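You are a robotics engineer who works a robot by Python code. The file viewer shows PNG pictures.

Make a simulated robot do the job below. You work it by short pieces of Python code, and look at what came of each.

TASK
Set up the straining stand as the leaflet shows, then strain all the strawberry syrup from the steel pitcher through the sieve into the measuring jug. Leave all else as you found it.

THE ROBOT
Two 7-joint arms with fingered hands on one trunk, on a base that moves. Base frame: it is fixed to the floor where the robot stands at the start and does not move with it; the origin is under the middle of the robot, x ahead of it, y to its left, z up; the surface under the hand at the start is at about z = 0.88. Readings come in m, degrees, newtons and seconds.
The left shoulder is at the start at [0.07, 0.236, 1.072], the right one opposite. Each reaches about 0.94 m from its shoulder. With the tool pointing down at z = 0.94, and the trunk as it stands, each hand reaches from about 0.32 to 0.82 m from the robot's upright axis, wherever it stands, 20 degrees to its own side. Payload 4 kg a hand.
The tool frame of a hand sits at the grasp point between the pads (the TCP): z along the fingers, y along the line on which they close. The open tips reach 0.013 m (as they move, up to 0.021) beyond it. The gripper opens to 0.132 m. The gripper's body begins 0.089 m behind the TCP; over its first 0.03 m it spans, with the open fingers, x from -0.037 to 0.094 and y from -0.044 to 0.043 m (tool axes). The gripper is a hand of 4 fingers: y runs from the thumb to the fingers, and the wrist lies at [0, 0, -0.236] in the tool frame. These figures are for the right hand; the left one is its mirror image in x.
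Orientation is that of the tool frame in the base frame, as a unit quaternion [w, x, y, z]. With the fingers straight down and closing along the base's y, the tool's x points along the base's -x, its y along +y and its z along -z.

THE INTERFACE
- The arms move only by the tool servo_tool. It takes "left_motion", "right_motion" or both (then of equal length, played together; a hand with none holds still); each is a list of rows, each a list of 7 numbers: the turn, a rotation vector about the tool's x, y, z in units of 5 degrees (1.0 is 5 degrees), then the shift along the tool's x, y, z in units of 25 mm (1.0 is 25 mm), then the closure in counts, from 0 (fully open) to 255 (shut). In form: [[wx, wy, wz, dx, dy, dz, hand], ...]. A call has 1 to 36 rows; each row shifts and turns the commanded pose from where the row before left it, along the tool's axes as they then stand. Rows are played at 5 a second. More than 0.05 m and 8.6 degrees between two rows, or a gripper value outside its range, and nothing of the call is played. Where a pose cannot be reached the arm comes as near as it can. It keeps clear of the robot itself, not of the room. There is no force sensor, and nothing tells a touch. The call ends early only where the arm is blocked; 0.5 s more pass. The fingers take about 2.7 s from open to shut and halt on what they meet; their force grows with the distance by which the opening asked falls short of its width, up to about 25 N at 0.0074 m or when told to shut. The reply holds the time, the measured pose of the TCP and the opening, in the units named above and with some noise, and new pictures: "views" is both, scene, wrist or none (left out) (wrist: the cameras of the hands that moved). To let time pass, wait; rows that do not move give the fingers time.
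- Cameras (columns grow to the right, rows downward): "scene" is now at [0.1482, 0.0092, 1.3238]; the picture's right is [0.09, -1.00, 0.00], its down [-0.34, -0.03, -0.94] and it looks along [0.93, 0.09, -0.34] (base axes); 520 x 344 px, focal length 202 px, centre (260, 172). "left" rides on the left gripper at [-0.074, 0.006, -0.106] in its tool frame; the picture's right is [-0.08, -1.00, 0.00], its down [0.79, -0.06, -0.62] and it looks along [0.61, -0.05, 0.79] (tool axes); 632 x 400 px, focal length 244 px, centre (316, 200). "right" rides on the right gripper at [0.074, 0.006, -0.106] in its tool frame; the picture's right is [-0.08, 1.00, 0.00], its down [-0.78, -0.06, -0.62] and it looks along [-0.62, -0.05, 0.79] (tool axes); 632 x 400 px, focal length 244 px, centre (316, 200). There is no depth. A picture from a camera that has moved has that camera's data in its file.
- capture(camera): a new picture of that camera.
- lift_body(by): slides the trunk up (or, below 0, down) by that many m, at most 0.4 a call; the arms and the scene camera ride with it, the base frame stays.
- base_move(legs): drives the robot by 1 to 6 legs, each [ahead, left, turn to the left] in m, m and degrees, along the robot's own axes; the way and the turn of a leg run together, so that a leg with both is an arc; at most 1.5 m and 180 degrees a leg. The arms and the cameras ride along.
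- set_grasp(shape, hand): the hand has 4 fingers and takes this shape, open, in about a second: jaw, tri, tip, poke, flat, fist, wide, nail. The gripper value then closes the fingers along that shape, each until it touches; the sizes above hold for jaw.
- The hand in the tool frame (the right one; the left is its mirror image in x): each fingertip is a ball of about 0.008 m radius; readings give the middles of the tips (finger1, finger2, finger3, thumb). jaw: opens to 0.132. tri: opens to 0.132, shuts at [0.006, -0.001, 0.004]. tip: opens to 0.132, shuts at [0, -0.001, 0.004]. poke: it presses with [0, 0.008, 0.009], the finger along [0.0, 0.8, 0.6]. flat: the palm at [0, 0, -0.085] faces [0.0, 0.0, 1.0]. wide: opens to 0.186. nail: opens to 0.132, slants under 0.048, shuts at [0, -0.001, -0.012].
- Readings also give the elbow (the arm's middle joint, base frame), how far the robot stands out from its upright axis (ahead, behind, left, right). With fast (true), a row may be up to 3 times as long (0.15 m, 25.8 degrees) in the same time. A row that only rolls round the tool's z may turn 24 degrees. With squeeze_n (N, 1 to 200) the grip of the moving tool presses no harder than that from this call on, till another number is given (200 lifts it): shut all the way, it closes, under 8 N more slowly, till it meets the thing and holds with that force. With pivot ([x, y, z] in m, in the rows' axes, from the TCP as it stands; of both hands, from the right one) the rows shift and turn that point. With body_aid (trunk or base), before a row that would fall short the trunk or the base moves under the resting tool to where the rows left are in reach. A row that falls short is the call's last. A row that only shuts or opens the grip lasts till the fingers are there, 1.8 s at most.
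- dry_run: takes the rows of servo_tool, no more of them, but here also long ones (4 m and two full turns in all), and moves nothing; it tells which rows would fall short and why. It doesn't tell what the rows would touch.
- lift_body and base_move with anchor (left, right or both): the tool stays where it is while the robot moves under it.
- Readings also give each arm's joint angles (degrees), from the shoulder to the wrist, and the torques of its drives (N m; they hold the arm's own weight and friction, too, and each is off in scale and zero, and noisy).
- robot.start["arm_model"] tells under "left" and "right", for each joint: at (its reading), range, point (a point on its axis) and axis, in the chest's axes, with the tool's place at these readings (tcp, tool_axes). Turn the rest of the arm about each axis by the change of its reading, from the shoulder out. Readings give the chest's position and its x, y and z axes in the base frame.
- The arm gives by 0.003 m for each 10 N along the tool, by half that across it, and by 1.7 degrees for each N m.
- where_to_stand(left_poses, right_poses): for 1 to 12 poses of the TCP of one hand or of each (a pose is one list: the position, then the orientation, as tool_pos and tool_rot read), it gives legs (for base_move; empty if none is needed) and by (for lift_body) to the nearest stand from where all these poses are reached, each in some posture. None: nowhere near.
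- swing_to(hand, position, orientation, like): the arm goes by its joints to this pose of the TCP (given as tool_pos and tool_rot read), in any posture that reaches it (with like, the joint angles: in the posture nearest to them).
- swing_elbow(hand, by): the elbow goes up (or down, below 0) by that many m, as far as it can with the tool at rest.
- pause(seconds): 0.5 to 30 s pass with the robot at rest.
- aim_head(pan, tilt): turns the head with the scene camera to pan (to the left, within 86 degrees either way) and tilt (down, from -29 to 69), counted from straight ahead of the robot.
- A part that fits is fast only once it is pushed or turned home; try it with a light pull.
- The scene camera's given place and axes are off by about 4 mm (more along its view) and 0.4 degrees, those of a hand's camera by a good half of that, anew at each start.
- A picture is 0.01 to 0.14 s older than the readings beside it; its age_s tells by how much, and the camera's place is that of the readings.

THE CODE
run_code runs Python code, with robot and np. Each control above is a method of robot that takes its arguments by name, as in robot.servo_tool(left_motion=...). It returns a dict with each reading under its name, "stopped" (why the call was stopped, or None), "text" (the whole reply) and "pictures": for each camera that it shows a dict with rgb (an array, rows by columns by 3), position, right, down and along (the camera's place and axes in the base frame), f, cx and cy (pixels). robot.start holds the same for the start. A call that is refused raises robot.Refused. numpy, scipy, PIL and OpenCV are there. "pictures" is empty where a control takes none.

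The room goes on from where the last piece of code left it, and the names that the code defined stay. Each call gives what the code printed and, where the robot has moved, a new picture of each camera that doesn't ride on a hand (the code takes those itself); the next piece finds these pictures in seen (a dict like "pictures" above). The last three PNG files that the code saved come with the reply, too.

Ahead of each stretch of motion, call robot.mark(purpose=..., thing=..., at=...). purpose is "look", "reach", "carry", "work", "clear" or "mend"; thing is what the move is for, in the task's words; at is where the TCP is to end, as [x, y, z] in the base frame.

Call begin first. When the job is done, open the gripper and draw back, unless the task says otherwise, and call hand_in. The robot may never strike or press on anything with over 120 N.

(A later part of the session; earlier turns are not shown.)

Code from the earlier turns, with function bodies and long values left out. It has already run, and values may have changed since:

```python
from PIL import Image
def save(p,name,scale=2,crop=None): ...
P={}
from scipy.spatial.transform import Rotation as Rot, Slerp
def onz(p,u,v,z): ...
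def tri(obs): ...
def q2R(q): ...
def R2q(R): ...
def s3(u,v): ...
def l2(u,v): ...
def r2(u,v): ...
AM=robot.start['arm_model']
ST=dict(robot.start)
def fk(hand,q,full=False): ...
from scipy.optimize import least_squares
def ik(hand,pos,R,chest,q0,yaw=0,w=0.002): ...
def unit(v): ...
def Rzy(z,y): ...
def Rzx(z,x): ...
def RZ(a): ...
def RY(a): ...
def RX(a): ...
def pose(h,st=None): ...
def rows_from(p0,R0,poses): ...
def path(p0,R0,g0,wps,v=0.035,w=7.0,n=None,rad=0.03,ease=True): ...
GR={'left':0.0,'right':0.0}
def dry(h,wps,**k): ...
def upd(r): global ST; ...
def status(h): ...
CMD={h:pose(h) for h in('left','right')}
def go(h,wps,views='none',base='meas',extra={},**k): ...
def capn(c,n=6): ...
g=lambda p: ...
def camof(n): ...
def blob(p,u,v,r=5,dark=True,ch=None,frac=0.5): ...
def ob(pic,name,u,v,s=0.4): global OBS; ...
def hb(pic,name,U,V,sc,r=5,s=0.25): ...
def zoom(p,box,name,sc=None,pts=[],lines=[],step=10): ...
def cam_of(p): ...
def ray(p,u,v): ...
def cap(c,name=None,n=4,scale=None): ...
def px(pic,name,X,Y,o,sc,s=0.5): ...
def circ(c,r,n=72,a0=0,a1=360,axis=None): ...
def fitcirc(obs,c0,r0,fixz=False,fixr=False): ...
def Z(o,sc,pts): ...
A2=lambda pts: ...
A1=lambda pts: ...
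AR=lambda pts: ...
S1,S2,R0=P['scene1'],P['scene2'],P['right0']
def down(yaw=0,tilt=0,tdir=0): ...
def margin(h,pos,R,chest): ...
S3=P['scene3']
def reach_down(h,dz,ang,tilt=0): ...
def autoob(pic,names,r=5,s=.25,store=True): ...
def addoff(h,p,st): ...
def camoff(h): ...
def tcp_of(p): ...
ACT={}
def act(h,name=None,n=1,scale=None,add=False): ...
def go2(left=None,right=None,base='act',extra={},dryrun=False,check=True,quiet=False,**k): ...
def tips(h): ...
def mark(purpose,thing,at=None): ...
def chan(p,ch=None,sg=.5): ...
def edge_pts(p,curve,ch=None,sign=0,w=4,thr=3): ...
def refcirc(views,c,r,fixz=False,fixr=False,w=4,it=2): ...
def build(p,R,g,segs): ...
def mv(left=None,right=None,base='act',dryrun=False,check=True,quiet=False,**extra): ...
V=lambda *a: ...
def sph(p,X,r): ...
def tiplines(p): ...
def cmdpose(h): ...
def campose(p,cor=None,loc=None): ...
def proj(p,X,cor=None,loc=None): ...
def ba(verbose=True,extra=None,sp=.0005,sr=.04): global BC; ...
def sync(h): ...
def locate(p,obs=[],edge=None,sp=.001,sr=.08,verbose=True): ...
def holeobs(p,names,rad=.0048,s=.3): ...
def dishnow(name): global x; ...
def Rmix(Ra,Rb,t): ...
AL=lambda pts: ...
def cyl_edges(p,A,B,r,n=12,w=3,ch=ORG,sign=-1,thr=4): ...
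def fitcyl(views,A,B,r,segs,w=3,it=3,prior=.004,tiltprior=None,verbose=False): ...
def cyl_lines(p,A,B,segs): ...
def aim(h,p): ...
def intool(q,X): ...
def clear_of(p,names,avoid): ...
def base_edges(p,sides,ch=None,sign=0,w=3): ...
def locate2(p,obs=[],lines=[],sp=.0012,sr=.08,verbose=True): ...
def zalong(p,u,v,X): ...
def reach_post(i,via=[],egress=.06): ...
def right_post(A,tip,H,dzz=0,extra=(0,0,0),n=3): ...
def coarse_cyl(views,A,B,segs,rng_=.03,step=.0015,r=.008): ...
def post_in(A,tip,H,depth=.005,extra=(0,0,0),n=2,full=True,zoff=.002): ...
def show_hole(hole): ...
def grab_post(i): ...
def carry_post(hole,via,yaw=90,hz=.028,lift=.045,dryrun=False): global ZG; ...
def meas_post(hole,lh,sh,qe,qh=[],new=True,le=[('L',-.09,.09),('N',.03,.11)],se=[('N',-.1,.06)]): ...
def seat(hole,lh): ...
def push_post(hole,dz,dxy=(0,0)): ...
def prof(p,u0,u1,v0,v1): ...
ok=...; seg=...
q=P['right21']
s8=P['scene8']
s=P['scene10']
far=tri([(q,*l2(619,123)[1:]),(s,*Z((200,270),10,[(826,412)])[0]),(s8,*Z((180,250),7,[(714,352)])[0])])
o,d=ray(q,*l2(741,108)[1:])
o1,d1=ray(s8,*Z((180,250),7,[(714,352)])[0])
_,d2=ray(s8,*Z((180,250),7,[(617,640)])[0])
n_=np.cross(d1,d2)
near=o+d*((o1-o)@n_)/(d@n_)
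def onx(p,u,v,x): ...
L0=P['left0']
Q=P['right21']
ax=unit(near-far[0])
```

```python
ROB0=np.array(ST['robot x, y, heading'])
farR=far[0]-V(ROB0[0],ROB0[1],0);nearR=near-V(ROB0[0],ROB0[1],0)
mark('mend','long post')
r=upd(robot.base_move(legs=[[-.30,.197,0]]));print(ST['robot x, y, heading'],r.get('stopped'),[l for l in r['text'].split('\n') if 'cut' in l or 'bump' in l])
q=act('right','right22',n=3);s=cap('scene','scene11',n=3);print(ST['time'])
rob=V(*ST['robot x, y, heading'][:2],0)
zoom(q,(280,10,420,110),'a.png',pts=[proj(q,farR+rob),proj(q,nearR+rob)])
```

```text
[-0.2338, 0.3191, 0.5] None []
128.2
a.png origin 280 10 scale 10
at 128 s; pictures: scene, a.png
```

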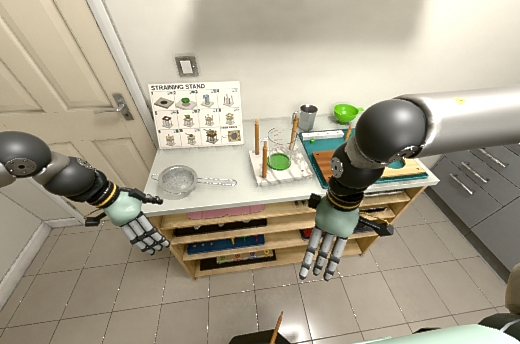

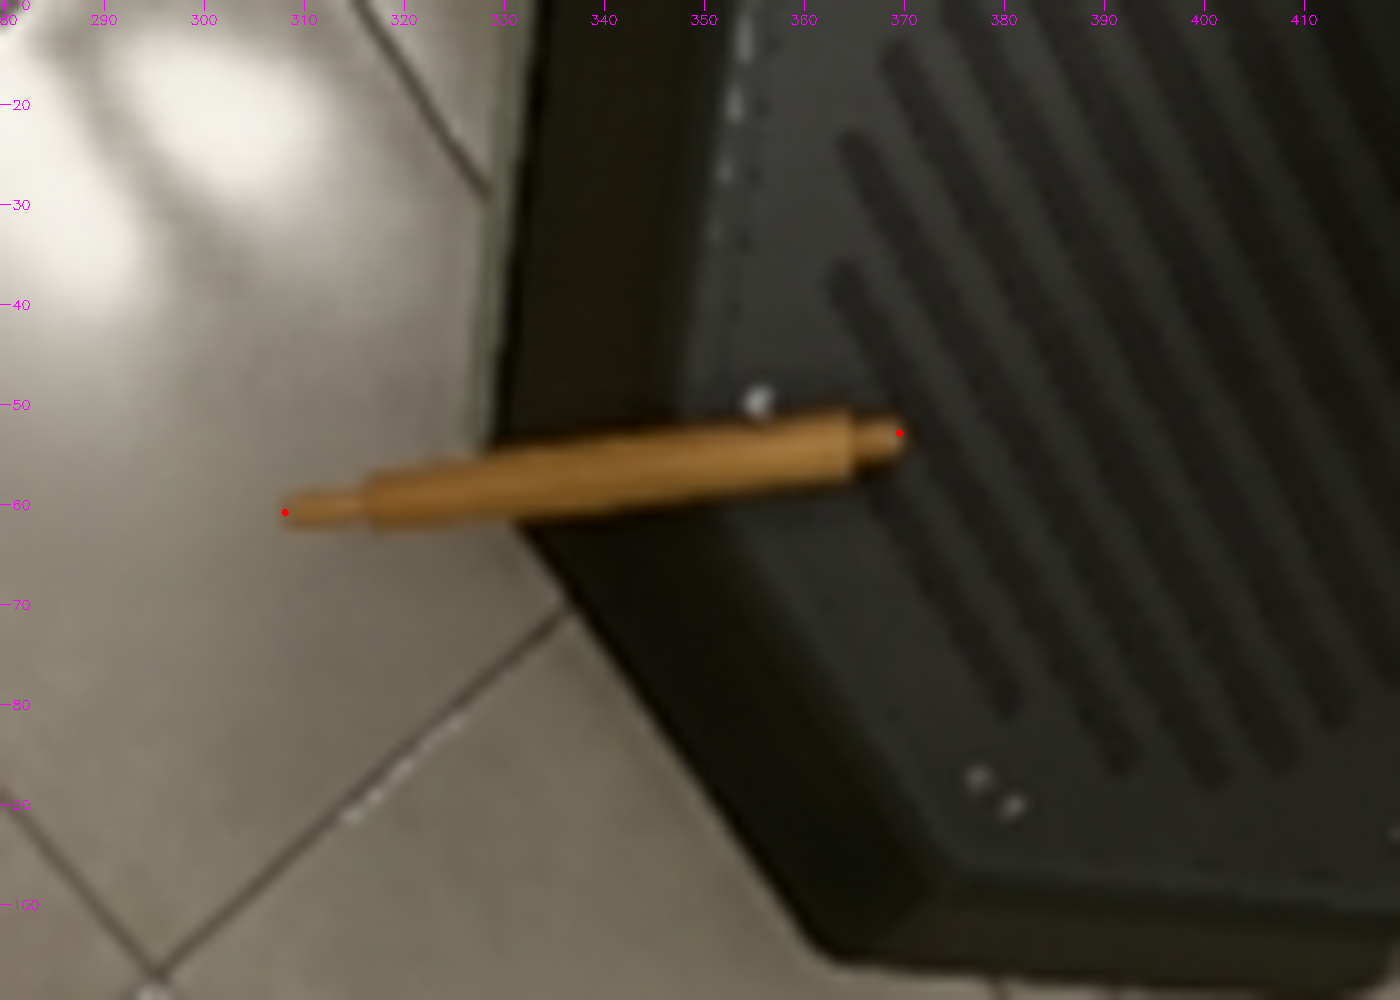

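```python
def ik_all(h,pos,R,chest,n=25,seed=0):
    rng=np.random.default_rng(seed);rg=np.array(AM[h]['range'],float);sol=[]
    for i in range(n):
        q0=rng.uniform(rg[:,0]*.8,rg[:,1]*.8); qq,ep,er=ik(h,pos,R,chest,q0,w=.001)
        if ep<.0005 and er<.2:
            m=np.min(np.minimum(qq-rg[:,0],rg[:,1]-qq)); el=fk(h,qq,True)[2][3]+chest
            sol.append((m,qq,el))
    sol.sort(key=lambda s:-s[0]);return sol
rob=V(*ST['robot x, y, heading'][:2],0);farW=farR+rob;nearW=nearR+rob;ax=unit(nearW-farW)
G=farW+ax*.06;print(G)
ch=np.array(ST['chest position']);ch[2]=1.05
for yaw in(-33,147):
    for m,qq,el in ik_all('right',G+[0,0,.004],down(yaw),ch)[:4]: print('pick',yaw,round(m),qq.round(),el.round(2))
ch0=V(.064,.122,1.30)
for hd in(45,70,95):
  for sx in(1,-1):
    R_=Rzx([np.cos(np.radians(hd)),np.sin(np.radians(hd)),0],[0,0,sx])
    for m,qq,el in ik_all('right',[.483,.045,1.035],R_,ch0,14)[:2]: print('place',hd,sx,round(m),qq.round(),el.round(2))
```

```text
[0.0398 0.1936 0.2776]
pick -33 50 [  9.  27. -65.  78. -33. -53.  36.] [-0.1  -0.04  0.73]
pick -33 49 [ 14.  27. -71.  78. -35. -50.  43.] [-0.08 -0.05  0.74]
pick -33 49 [ 14.  28. -73.  77. -35. -50.  45.] [-0.08 -0.05  0.74]
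pick -33 46 [  0.  23. -52.  79. -28. -57.  21.] [-0.14 -0.03  0.72]
pick 147 47 [  22.   28.  -84.   77.  -36.  -46. -125.] [-0.04 -0.05  0.75]
pick 147 44 [  20.   28.  -81.   77.  -36.  -47. -128.] [-0.05 -0.05  0.75]
pick 147 44 [  34.   26. -103.   77.  -36.  -39. -109.] [ 0.01 -0.04  0.78]
pick 147 29 [  43.   22. -118.   78.  -34.  -33.  -97.] [ 0.05 -0.02  0.8 ]
place 45 1 9 [  50.   66. -118.  135.   51.   -2.  126.] [ 0.25 -0.42  1.18]
place 45 1 9 [-31.  10.   8. 135. -46.  -1. 110.] [-0.02 -0.18  0.99]
place 45 -1 9 [  56.   64. -126.  135.   54.   -3.  -54.] [ 0.26 -0.41  1.19]
place 45 -1 9 [ 26.  68. -90. 135.  39.  -1. -56.] [ 0.2  -0.42  1.16]
place 70 1 21 [-14.  37.  -2. 123. -47.  20. 123.] [ 0.1  -0.32  1.02]
place 70 1 20 [-12.  49. -13. 124. -31.  22. 128.] [ 0.11 -0.37  1.07]
place 70 -1 22 [-13.  30.   4. 122. -57.  18. -59.] [ 0.09 -0.29  1.  ]
place 70 -1 21 [-14.  39.  -3. 123. -45.  20. -56.] [ 0.1  -0.33  1.03]
place 95 1 28 [ 16.  49. -27. 105. -56.  43. 120.] [ 0.22 -0.37  1.08]
place 95 1 26 [  65.   64. -104.  108.    5.   50.  146.] [ 0.29 -0.41  1.22]
place 95 -1 37 [ 20.  54. -36. 106. -47.  46. -56.] [ 0.23 -0.38  1.1 ]
place 95 -1 37 [ 24.  57. -43. 107. -39.  47. -53.] [ 0.24 -0.39  1.12]
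at 128 s; pictures: none, as the robot has not moved
```

```python
r=upd(robot.lift_body(by=-.25));r=upd(robot.set_grasp(shape='jaw',hand='right'));GR['right']=0
act('right');CMD['right']=ACT['right'];sync('right');print(CMD['right'][0],ST['chest position'],ST['right_joint angles'])
yawp=np.degrees(np.arctan2(-ax[1],-ax[0]));Rg=down(yawp);print(yawp)
p0,R0_=CMD['right']
seg=[([(V(.12,.12,.62),Rmix(R0_,Rg,.55),80),(G+[0,0,.10],Rg,160)],dict(v=.04,rad=.08))]
mv(right=seg,base='cmd',dryrun=True)
mv(right=seg+[([(G+[0,0,.004],)],dict(v=.01))],base='cmd',dryrun=True)
```

```text
[0.0908 0.1291 0.8303] [-0.2332, 0.3203, 1.0745] [112.4, 48.6, -98.1, 144.3, -82.8, 19.6, 41.1]
-33.28925573478635
DRY 16 rows: every row is in reach
right fingertips at the last pose, as now bent (base frame): [[0.062, 0.269, 0.372], [0.081, 0.256, 0.373], [0.1, 0.242, 0.372], [-0.001, 0.131, 0.374]]
DRY 28 rows: every row is in reach
right fingertips at the last pose, as now bent (base frame): [[0.062, 0.269, 0.275], [0.081, 0.256, 0.276], [0.1, 0.242, 0.275], [-0.001, 0.132, 0.277]]
at 133 s; pictures: scene
```

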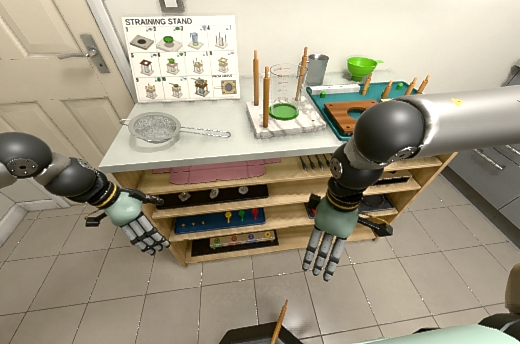

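```python
mark('mend','long post',G)
mv(right=seg+[160],base='cmd');tips('right')
q=act('right','right23',n=3);s=cap('scene','scene12',n=3)
zoom(q,(200,0,440,260),'a.png',pts=[proj(q,farW),proj(q,nearW)]);zoom(s,(230,250,350,344),'b.png',pts=[proj(s,farW),proj(s,nearW)]);
```

```text
right 17 rows t=136.6 at [0.0394 0.1933 0.3777] err [-0.4 -0.2  0.2] mm [ 0.12  0.23 -0.22] open 0.0484
   q [54.7, 24.7, -125.0, 95.8, -40.7, -36.0, 98.7] tq [14.56, 0.7, 4.86, 5.52, 0.12, 0.07, 0.04] elbow [0.0951, -0.0369, 0.8672]
right jaw open 0.0484 [[0.023, 0.0329, 0.0064], [-0.0002, 0.0335, 0.0061], [-0.0229, 0.0329, 0.0043], [-0.0005, -0.0327, 0.0029]]
a.png origin 200 0 scale 4
b.png origin 230 250 scale 11
at 137 s; pictures: scene, a.png, b.png
```

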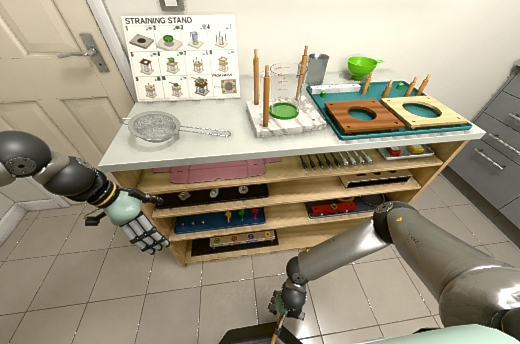

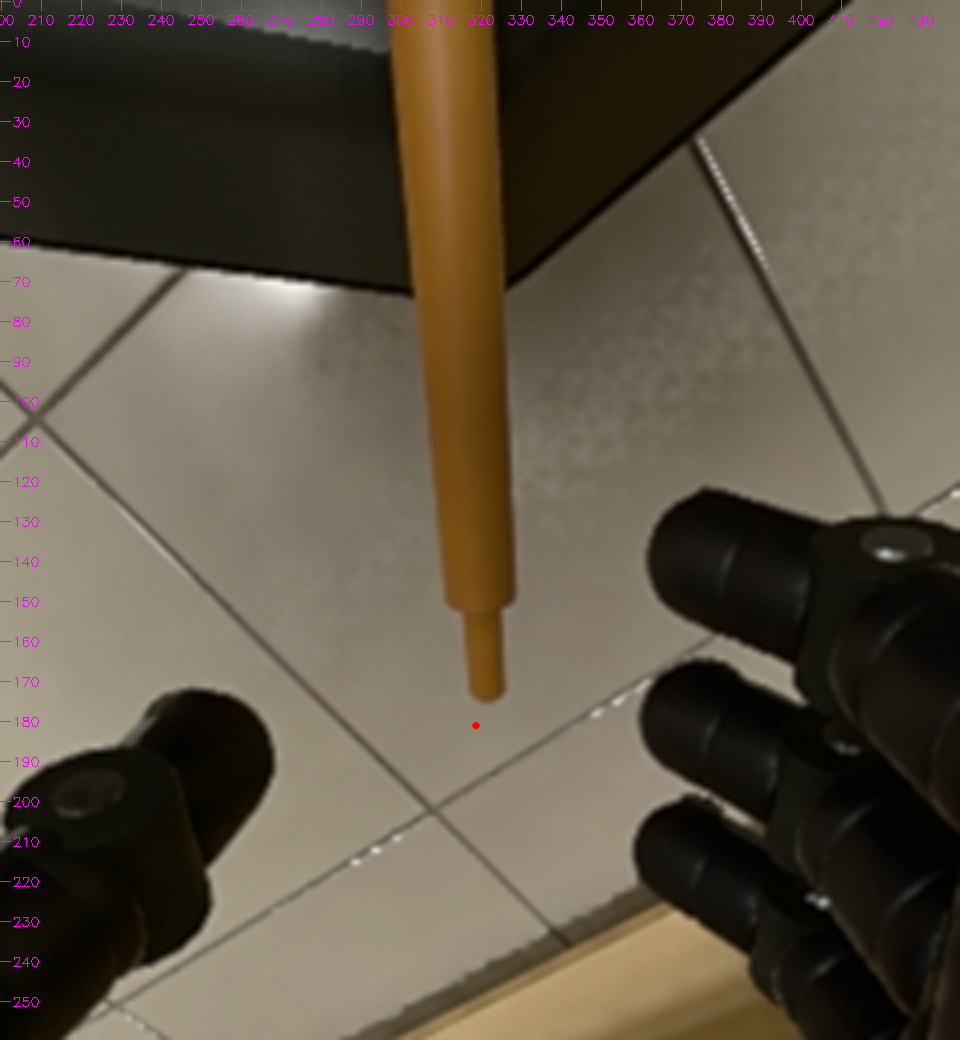

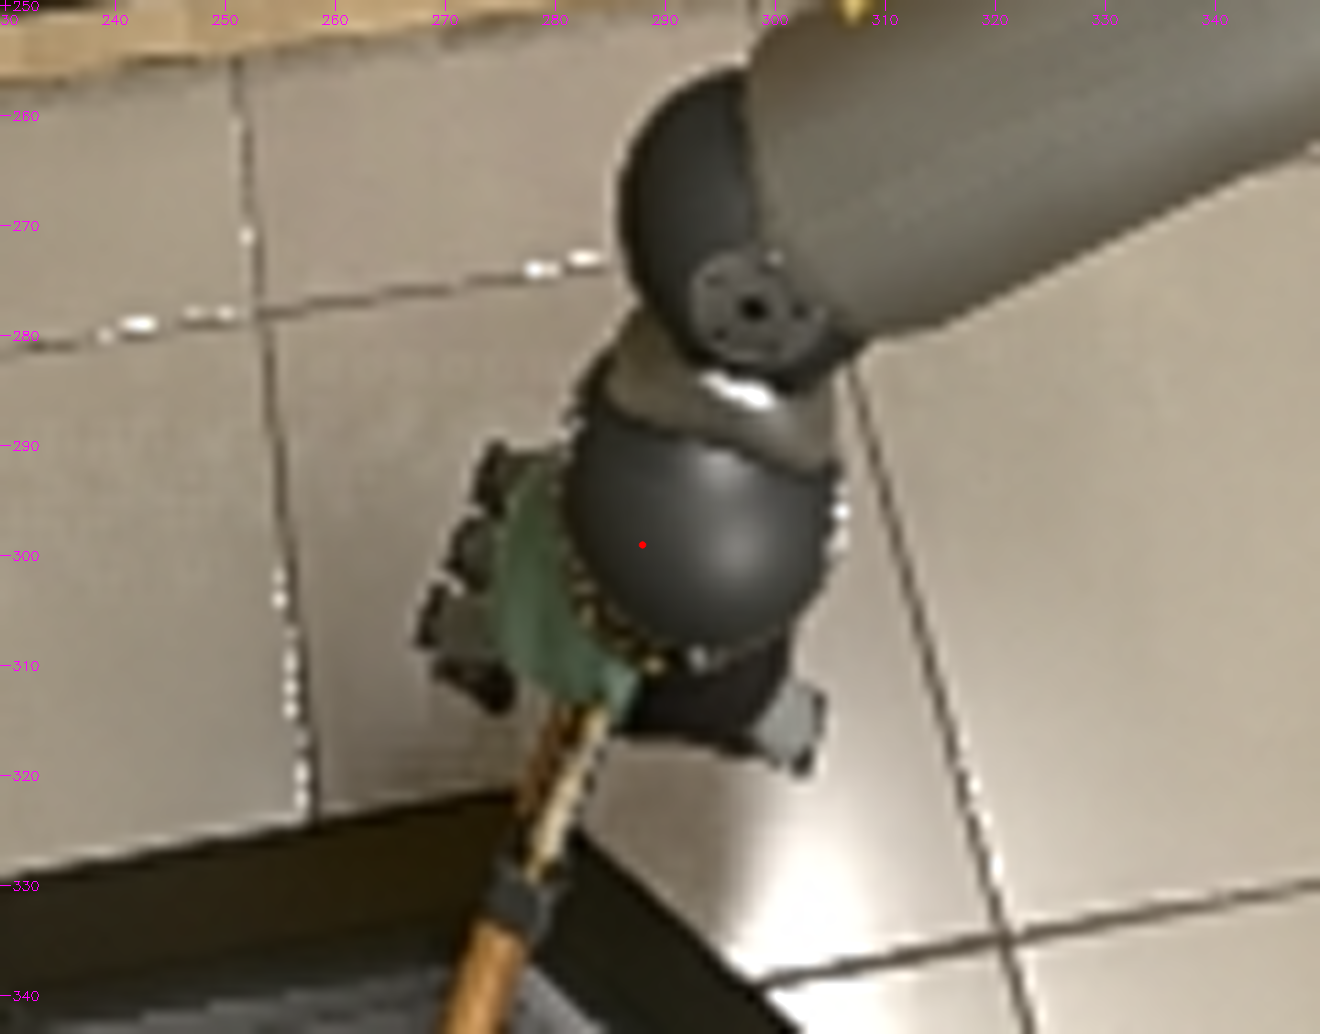

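```python
def fit_lying(views,T,Bt,w=4):
    """T: top tip, Bt: bottom tip. views: (pic, (s0,s1) span from the top tip, tip px or None, shoulder px or None)"""
    for it in range(3):
        a=unit(Bt-T);data=[]
        for p,(s0,s1),tpx in views:
            pts=np.array(cyl_edges(p,T+a*s0,T+a*s1,.0085,n=16,w=w if it==0 else 2));o,M=campose(p)
            d=np.c_[(pts[:,0]+.5-p['cx'])/p['f'],(pts[:,1]+.5-p['cy'])/p['f'],np.ones(len(pts))]@M.T
            data.append((o,d,p['f']/np.linalg.norm(T+a*(s0+s1)/2-o)))
        def f(x):
            t=x[:3];a=V(np.cos(x[3]),np.sin(x[3]),x[4]);a=unit(a);r=[]
            for (o,d,sc),(p,_,tpx) in zip(data,views):
                nn=np.cross(d,a);nn/=np.linalg.norm(nn,axis=1)[:,None]
                far_=1.5 if sc<500 else 1
                r+=list((np.abs(nn@(t-o))-.0085)*sc/.3/far_/np.sqrt(len(d)/6))
                if tpx is not None: r+=list((proj(p,t)-tpx)/.7)
            r.append(x[4]/.005)
            return np.array(r)
        s_=least_squares(f,np.r_[T,np.arctan2(a[1],a[0]),a[2]],x_scale=1e-3,loss='soft_l1')
        T=s_.x[:3];Bt=T+.204*unit([np.cos(s_.x[3]),np.sin(s_.x[3]),s_.x[4]])
    print('T',T,'heading',np.degrees(s_.x[3]),'slope',s_.x[4],'sd',np.sqrt(np.diag(np.linalg.inv(s_.jac.T@s_.jac)))[:3]*1000,'cost',s_.cost)
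    return T,Bt
q=P['right23'];tq=Z((200,0),4,[(487,696)])[0]
T0=onz(q,*tq,.2776)
T1,B1=fit_lying([(q,(.032,.11),tq)],T0,T0+ax*.204)
T1,B1=fit_lying([(q,(.032,.11),tq),(P['right22'],(.035,.18),V(307.9,60.8)),(P['scene11'],(.035,.13),None)],T0,T0+ax*.204)
```

```text
T [0.0921 0.1627 0.2634] heading 146.35053487090624 slope 0.0004255992604239841 sd [1.8543 1.3123 3.3438] cost 4.415057881736575
T [0.0926 0.1624 0.2625] heading 146.42328466769803 slope 9.907074299490556e-05 sd [1.3    0.9467 2.4161] cost 8.426813051959414
at 137 s; pictures: none, as the robot has not moved
```

```python
a=unit(B1-T1);G=T1+a*.062;Rg=down(np.degrees(np.arctan2(-a[1],-a[0])))
mv(right=[([(aim('right',[G[0],G[1],.305]),Rg,170)],dict(v=.03)),170],base='cmd');tips('right')
q2=act('right','right24',n=3)
im=zoom(q2,(230,0,400,260),'a.png',pts=[proj(q2,T1),proj(q2,T1+a*.0283)])
```

```text
right 5 rows t=138.4 at [0.0408 0.1945 0.3066] err [-0.4 -2.5  1.8] mm [-0.07 -0.18  0.15] open 0.0434
   q [46.3, 19.8, -124.5, 78.9, -32.7, -31.7, 89.3] tq [12.74, 0.34, 4.03, 4.23, 0.16, 0.09, 0.01] elbow [0.0656, -0.0069, 0.8238]
right jaw open 0.0434 [[0.0232, 0.0293, 0.0051], [0.0, 0.0299, 0.0065], [-0.0225, 0.0304, 0.0056], [0.0005, -0.0307, 0.0042]]
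a.png origin 230 0 scale 4
at 138 s; pictures: scene, a.png
```

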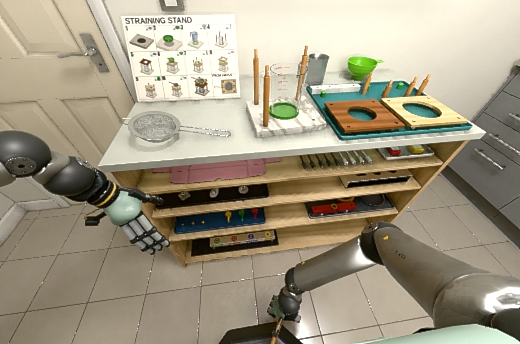

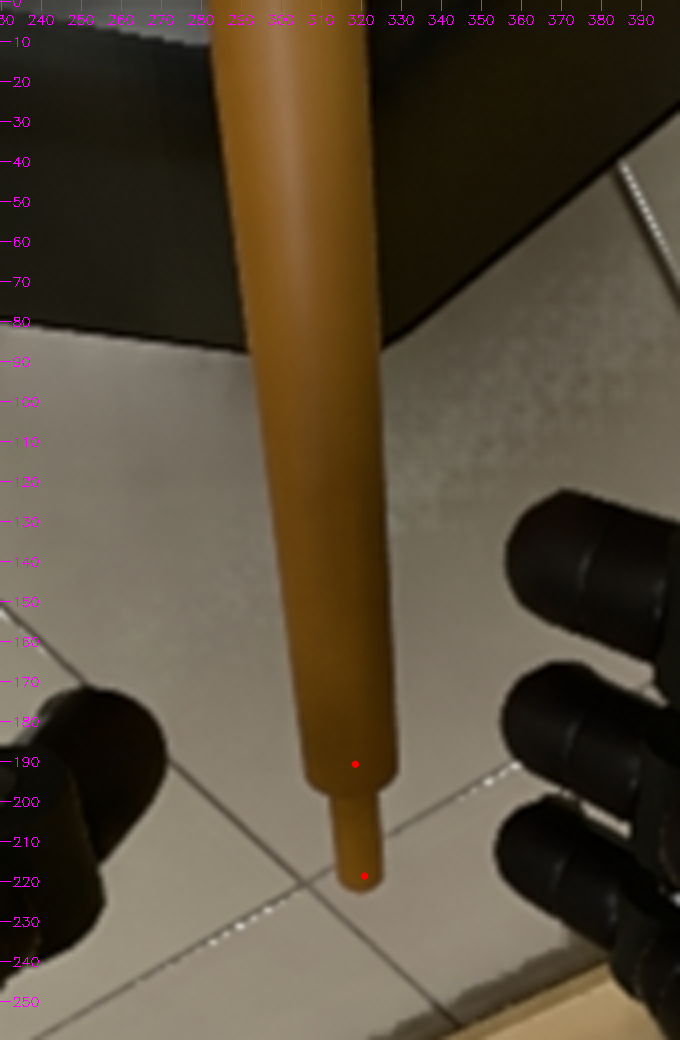

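```python
tq2=Z((230,0),4,[(359,884)])[0]
print(tri([(q,*tq),(q2,*tq2)]), tri([(q,*Z((200,0),4,[(480,598)])[0]),(q2,*Z((230,0),4,[(352,772)])[0])]))
T1,B1=fit_lying([(q,(.032,.11),tq),(q2,(.032,.125),tq2)],T1,B1,w=5)
T2,B2=fit_lying([(q2,(.032,.125),tq2)],T1,B1,w=3)
a=unit(B1-T1)
zoom(q2,(230,0,400,260),'a.png',lines=[proj(q2,circ(T1+a*s_,r_,30,axis=a)) for s_,r_ in((0,.004),(.0283,.0085),(.07,.0085),(.12,.0085))]);
```

```text
(array([0.0889, 0.1646, 0.2694]), [array([-0.6, -0. ]), array([0.7, 0. ])]) (array([0.0667, 0.1794, 0.2685]), [array([-0.3, -0. ]), array([0.4, 0. ])])
T [0.0895 0.1641 0.2685] heading 146.53417977314513 slope 0.0017526797871153246 sd [1.0393 0.803  1.4532] cost 27.60009083069267
T [0.0907 0.1627 0.2666] heading 146.40927316757853 slope 0.0017356199947149765 sd [1.4997 1.0682 1.7603] cost 9.689166545495207
a.png origin 230 0 scale 4
at 138 s; pictures: a.png
```

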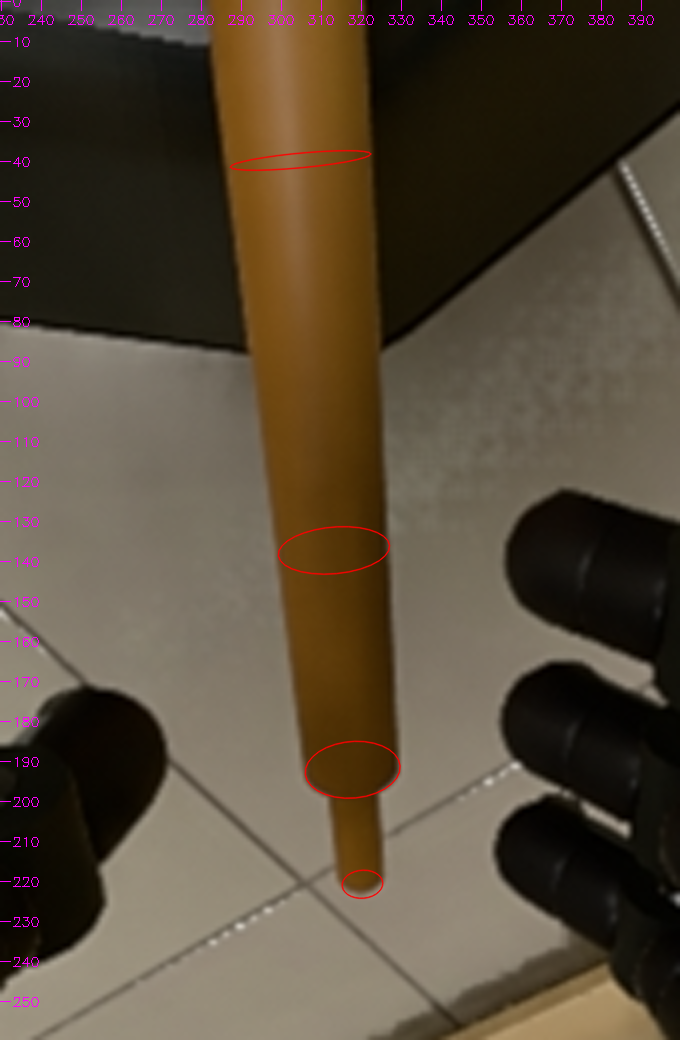

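```python
G=T1+a*.061;Rg=down(np.degrees(np.arctan2(-a[1],-a[0])))
t=V(G[0],G[1],.2725)+.001*Rg[:,1]
e=ACT['right'][0]-CMD['right'][0]
mv(right=[([(t-e*V(.6,.6,.3),Rg,185)],dict(n=4)),185],base='cmd')
q3=act('right','right25',n=1);print('post in tool',intool(q3,G))
im1=zoom(q3,(220,0,420,290),None,3,lines=[proj(q3,circ(T1+a*s_,r_,30,axis=a)) for s_,r_ in((0,.004),(.0283,.0085),(.07,.0085),(.12,.0085))]+tiplines(q3))
Image.fromarray(im1).save('a.png')
```

```text
right 5 rows t=139.7 at [0.0406 0.1998 0.2739] err [ 1.2 -0.3  2. ] mm [-0.06 -0.07  0.02] open 0.0377
   q [42.5, 16.4, -124.5, 70.1, -29.7, -28.7, 86.3] tq [13.38, 0.2, 3.62, 4.3, 0.14, -0.06, 0.11] elbow [0.0524, 0.017, 0.8089]
post in tool [ 0.0006 -0.0028  0.0054]
at 140 s; pictures: scene, a.png
```

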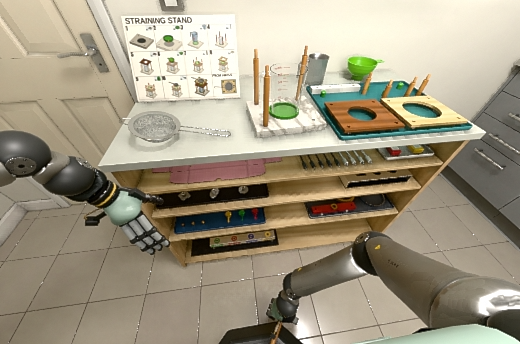

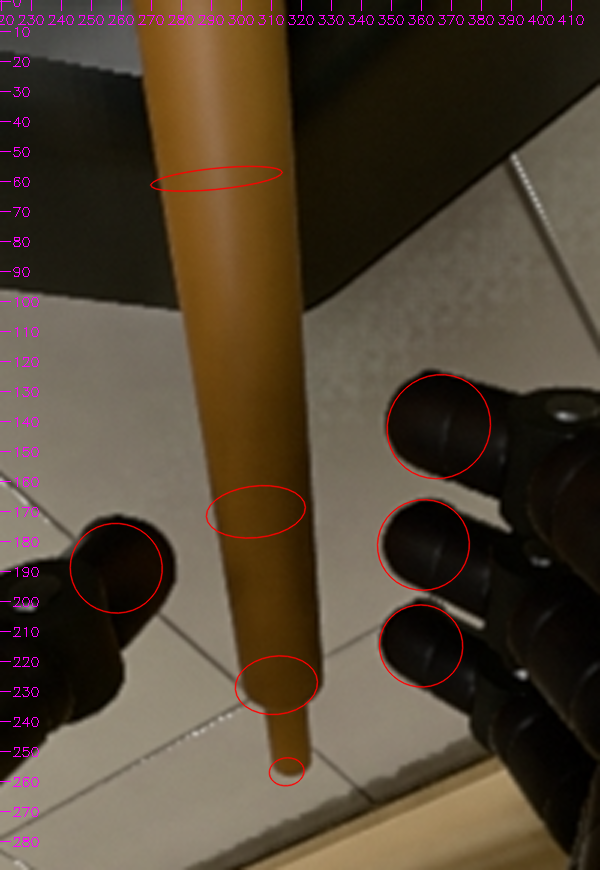

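```python
p0=CMD['right'][0]
mv(right=[([(p0+[0,0,-.0025],)],dict(n=1)),255,255,255,255],base='cmd',squeeze_n=20);tips('right')
q3=act('right','right25',n=1)
im1=zoom(q3,(220,0,420,290),None,3,lines=tiplines(q3))
Image.fromarray(im1).save('a.png')
```

```text
>> right hand out of reach, approached as far as the arm can: row 1 (row 1: the arm would meet the robot's body; short by 0.003 m and 0.0 degrees)
right 5 rows t=140.0 at [0.0408 0.1997 0.274 ] err [ 1.4 -0.4  4.6] mm [-0.07 -0.09  0.02] open 0.0377
   q [42.5, 16.4, -124.5, 70.2, -29.7, -28.7, 86.3] tq [13.15, 0.07, 3.8, 4.18, 0.12, 0.02, 0.05] elbow [0.0524, 0.017, 0.8089]
right jaw open 0.0377 [[0.0232, 0.0256, 0.0051], [0.0003, 0.026, 0.0052], [-0.0227, 0.0263, 0.0042], [0.0005, -0.0286, 0.0037]]
at 140 s; pictures: scene, a.png
```

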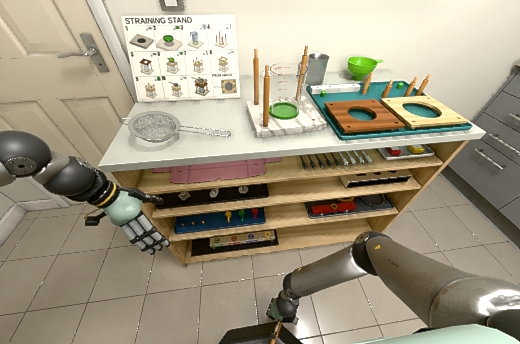

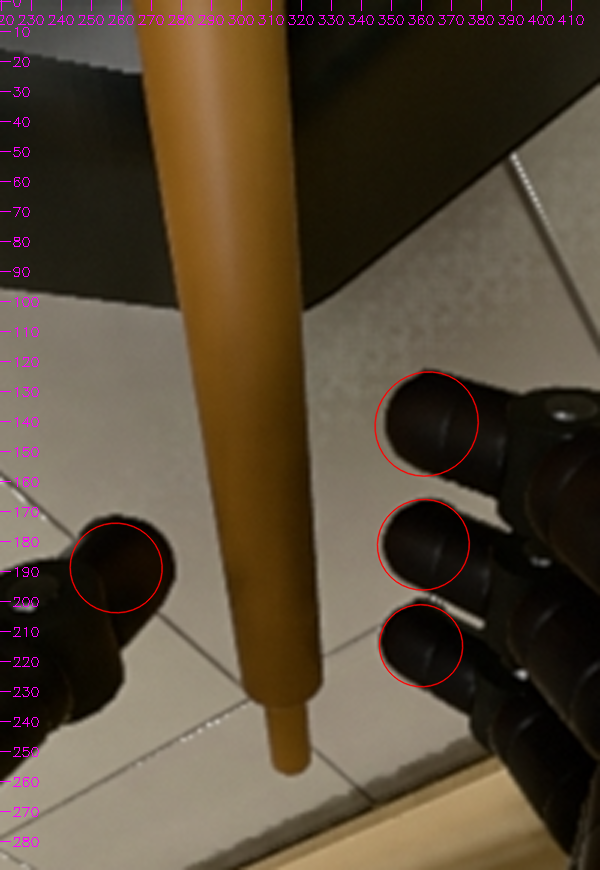

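```python
GR['right']=185;sync('right');print(CMD['right'][0],ACT['right'][0])
p0=CMD['right'][0]
for sh in(0,.01,.015,.02,.025,.03):
    rows=rows_from(*CMD['right'],[(p0-a*sh,CMD['right'][1],185),(p0-a*sh-[0,0,.012],CMD['right'][1],185)])
    print(sh,robot.dry_run(right_motion=rows)['text'].split('\n')[0])
```

```text
[0.0405 0.2005 0.2725] [0.0408 0.1997 0.274 ]
0 right hand would fall short: row 2 (row 2: the arm would meet the robot's body; short by 0.012 m and 0.0 degrees; no clear posture reaches the last pose from here; it does with the base 0.0 m ahead and 0.1 to the left; with body_aid the robot looks for a place from which the rows are in reach)
0.01 right hand would fall short: row 2 (row 2: the arm would meet the robot's body; short by 0.012 m and 0.0 degrees; no clear posture reaches the last pose from here; it does with the base 0.0 m ahead and 0.1 to the left; it does with the tool turned by [29.0, 6.0, 0.0] degrees about the base axes; with body_aid the robot looks for a place from which the rows are in reach)
0.015 right hand would fall short: row 2 (row 2: the arm would meet the robot's body; short by 0.005 m and 0.0 degrees; no clear posture reaches the last pose from here; it does with the base 0.0 m ahead and 0.1 to the left; it does with the tool turned by [15.0, 3.0, 0.0] degrees about the base axes; with body_aid the robot looks for a place from which the rows are in reach)
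0.02 every row is in reach
0.025 every row is in reach
0.03 every row is in reach
at 140 s; pictures: scene
```

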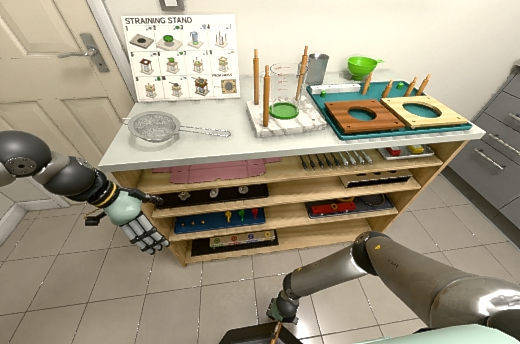

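```python
p0=CMD['right'][0]
mv(right=[([(p0-a*.018+[0,0,.001],),(p0-a*.018+[0,0,-.0032],)],dict(n=3,rad=0.002)),185],base='cmd')
q3=act('right','right25',n=1);print('post in tool',intool(q3,T1+a*.043))
mv(right=[255,255,255],base='cmd',squeeze_n=20);tips('right')
q4=act('right','right26',n=1)
Image.fromarray(np.hstack([zoom(q_,(220,0,420,290),None,3,lines=tiplines(q_)) for q_ in(q3,q4)])).save('a.png')
```

```text
right 4 rows t=140.9 at [0.0544 0.1892 0.271 ] err [-1.2 -1.4  1.7] mm [-0.11 -0.1  -0.05] open 0.0377
   q [42.9, 16.8, -124.1, 68.0, -29.5, -26.4, 84.8] tq [13.08, -0.09, 4.01, 3.95, 0.16, 0.0, 0.03] elbow [0.0552, 0.0119, 0.811]
post in tool [-0.0001 -0.0015  0.0024]
right 3 rows t=142.9 at [0.0546 0.1894 0.2712] err [-1.  -1.2  1.9] mm [-0.11 -0.16 -0.07] open 0.0128
   q [42.9, 16.8, -124.1, 68.1, -29.5, -26.5, 84.8] tq [13.12, 0.31, 3.86, 3.93, -0.08, 0.1, 0.11] elbow [0.0552, 0.0119, 0.811]
right jaw open 0.0128 [[0.0233, 0.0113, 0.0056], [-0.0005, 0.0113, 0.0048], [-0.0233, 0.0095, 0.0047], [-0.0006, -0.0164, 0.0032]]
at 143 s; pictures: scene, a.png
```

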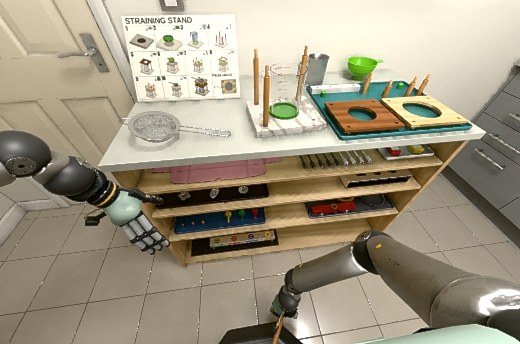

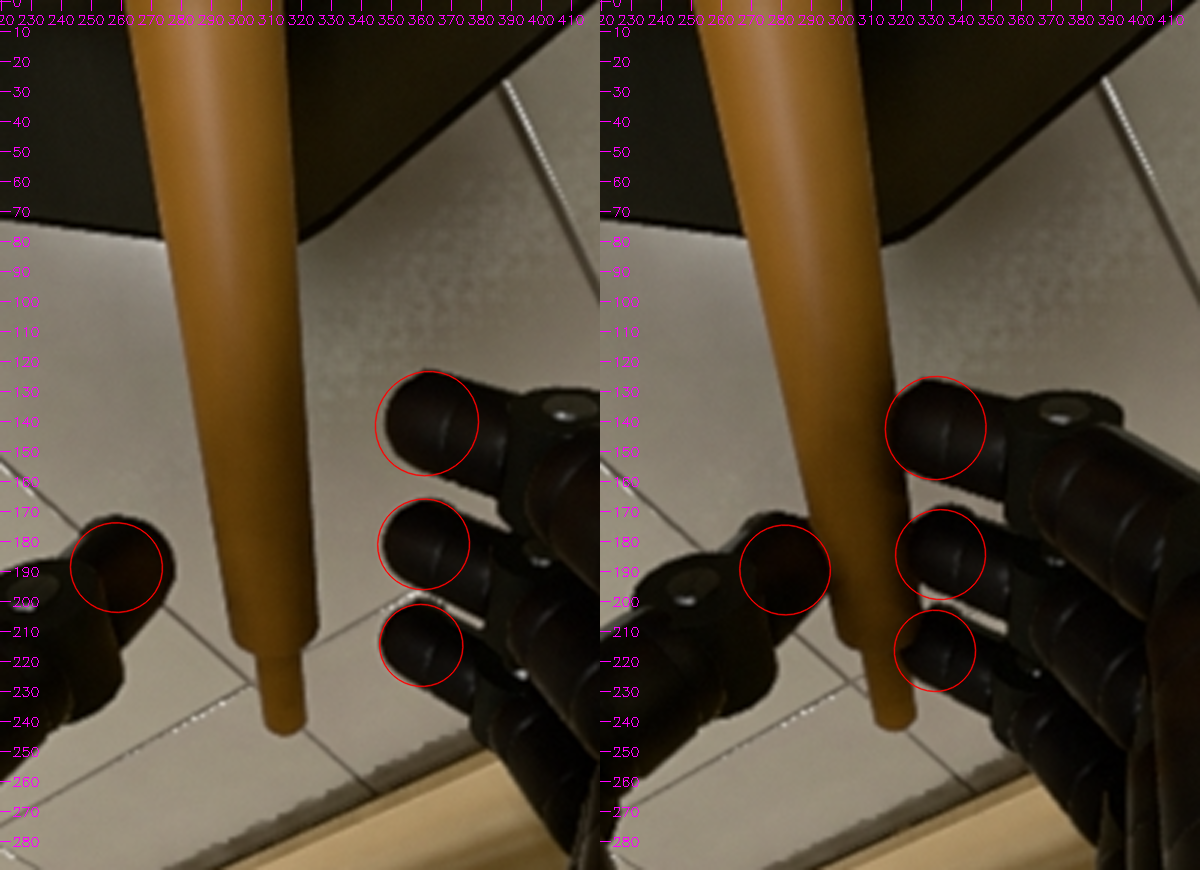

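```python
p0=CMD['right'][0]
mv(right=[([(p0+[0,0,.016],)],dict(n=3)),255],base='cmd');tips('right')
q5=act('right','right27',n=1)
Image.fromarray(np.hstack([zoom(q_,(220,0,420,290),None,3,lines=tiplines(q_)) for q_ in(q4,q5)])).save('a.png')
tp,tR=tcp_of(q5);T0=onz(q5,*V(317.5,240),tp[2]-.003)
T3,B3=fit_lying([(q5,(.07,.12),V(317.5,240))],T0,T0+.204*(RZ(-3)@a),w=6)
print(tR.T@(T3-tp),tR.T@unit(B3-T3))
```

```text
right 4 rows t=143.8 at [0.0569 0.1884 0.2851] err [ 1.3 -2.2 -0.2] mm [-0.02 -0.27 -0.04] open 0.0124
   q [45.0, 18.2, -124.5, 72.1, -30.8, -27.8, 86.5] tq [13.42, -0.04, 4.3, 3.6, 0.04, 0.12, 0.09] elbow [0.0641, 0.0038, 0.819]
right jaw open 0.0124 [[0.0233, 0.0113, 0.0056], [-0.0005, 0.0113, 0.0048], [-0.0233, 0.0095, 0.0047], [-0.0006, -0.0164, 0.0032]]
Traceback (most recent call last):
  File "code84", line 7, in <module>
    T3,B3=fit_lying([(q5,(.07,.12),V(317.5,240))],T0,T0+.204*(RZ(-3)@a),w=6)
          ~~~~~~~~~^^^^^^^^^^^^^^^^^^^^^^^^^^^^^^^^^^^^^^^^^^^^^^^^^^^^^^^^^
  File "code77", line 8, in fit_lying
    d=np.c_[(pts[:,0]+.5-p['cx'])/p['f'],(pts[:,1]+.5-p['cy'])/p['f'],np.ones(len(pts))]@M.T
             ~~~^^^^^
IndexError: too many indices for array: array is 1-dimensional, but 2 were indexed
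at 144 s; pictures: scene, a.png
```

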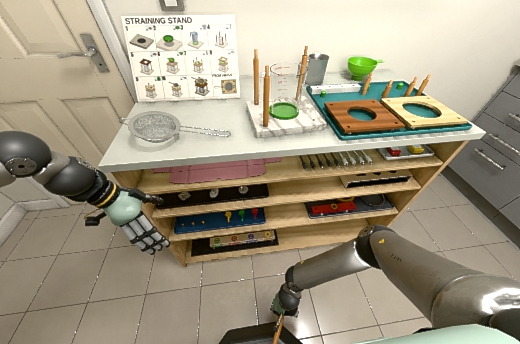

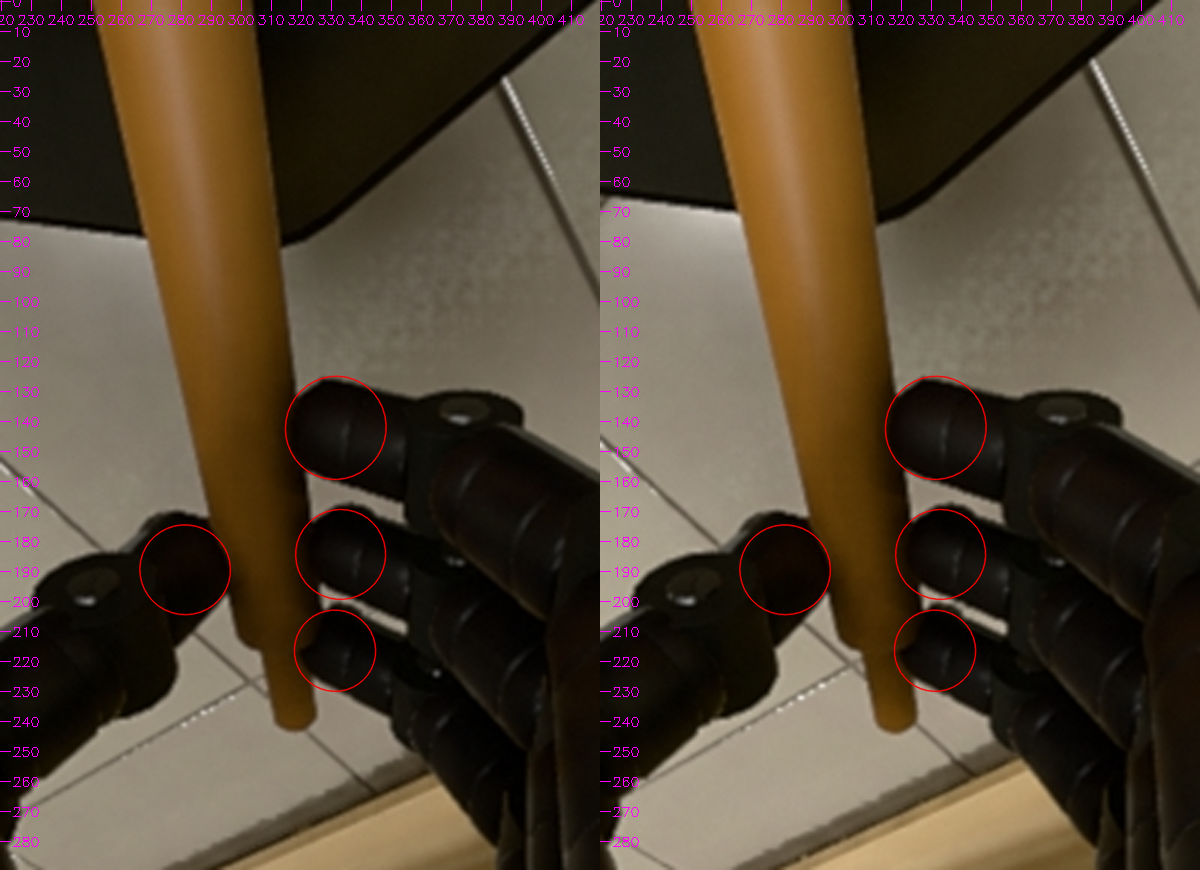

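```python
def on_tool_plane(p,u,v,zt):
    tp,tR=tcp_of(p);o,d=ray(p,u,v);n_=tR[:,2];X=o+d*((tp+n_*zt-o)@n_)/(d@n_);return tR.T@(X-tp)
Tt=on_tool_plane(q5,317.5,240,.003);Mt=on_tool_plane(q5,277,0,.003);at_=unit(Mt-Tt);print(Tt,Mt,at_)
def R_upright(hd):
    R_=Rzx([np.cos(np.radians(hd)),np.sin(np.radians(hd)),0],[0,0,-1])
    return Rot.align_vectors([[0,0,-1]],[R_@at_])[0].as_matrix()@R_
rob=V(*ST['robot x, y, heading'][:2],0);p0,R0_=CMD['right']
Ru=R_upright(80)
seg=[([(p0+[.01,-.005,.06],R0_),(rob+[.36,-.18,.47],Rmix(R0_,Ru,.25)),(rob+[.44,-.19,.66],Rmix(R0_,Ru,.62)),(rob+[.385,-.12,.87],Ru)],dict(v=.036,w=6.5,rad=.06))]
mark('mend','long post',[.483,.045,1.05])
if mv(right=seg,base='cmd',dryrun=True):
    mv(right=seg,base='cmd');tips('right')
    r=upd(robot.lift_body(by=.25))
    q6=act('right','right28',n=1);print(ACT['right'][0],ST['chest position'])
    zoom(q6,(220,0,420,290),'a.png',3)
```

```text
[-0.0412  0.0002  0.003 ] [ 0.0773 -0.0052  0.003 ] [ 0.999  -0.0454 -0.    ]
DRY 24 rows: every row is in reach
right fingertips at the last pose, as now bent (base frame): [[0.139, 0.206, 0.848], [0.14, 0.206, 0.871], [0.142, 0.205, 0.894], [0.168, 0.199, 0.869]]
right 24 rows t=149.1 at [0.1519 0.1988 0.8705] err [ 0.6 -0.3  0.5] mm [-0.22  0.15 -0.22] open 0.0
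   q [68.4, 86.0, -107.4, 129.8, 9.7, 37.6, -29.9] tq [8.6, 3.37, 7.82, 4.29, 1.27, 0.6, 0.16] elbow [-0.1147, -0.2584, 1.04]
right jaw open 0.0 [[0.0228, -0.0066, 0.0], [0.0004, 0.0093, 0.0058], [-0.0229, -0.0053, 0.0008], [0.0, -0.0024, -0.0001]]
[0.1509 0.197  1.12  ] [-0.2331, 0.3184, 1.3183]
a.png origin 220 0 scale 3
at 153 s; pictures: scene, a.png
```

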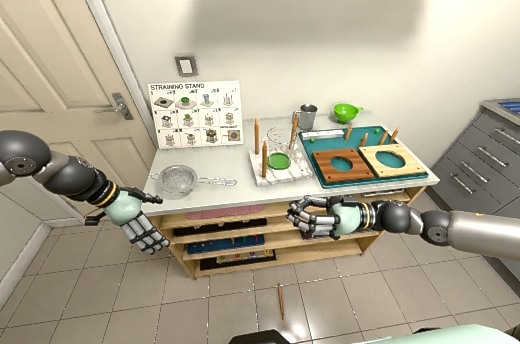

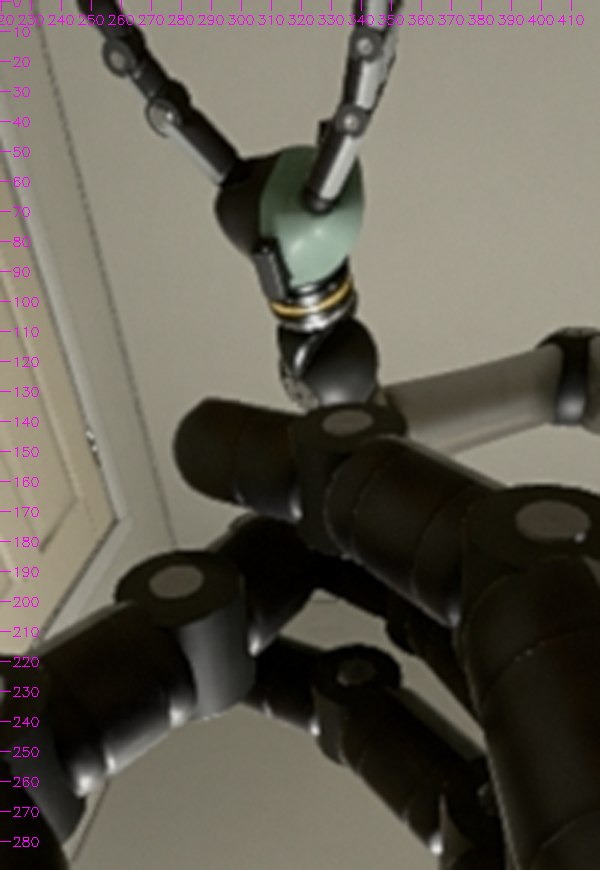

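```python
s=cap('scene','scene13',n=4)
zoom(s,(250,270,315,335),'a.png')
print(ST['robot x, y, heading'],ST['trunk travel left (down, up)'],ST['left_tool_pos'],ST['left_joint angles'])
```

```text
a.png origin 250 270 scale 16
[-0.2337, 0.3191, 0.5] [-0.801, 0.139] [0.2257, 0.551, 1.0305] [108.0, 65.4, -111.5, 120.4, -61.7, 13.2, -23.1]
at 153 s; pictures: a.png
```

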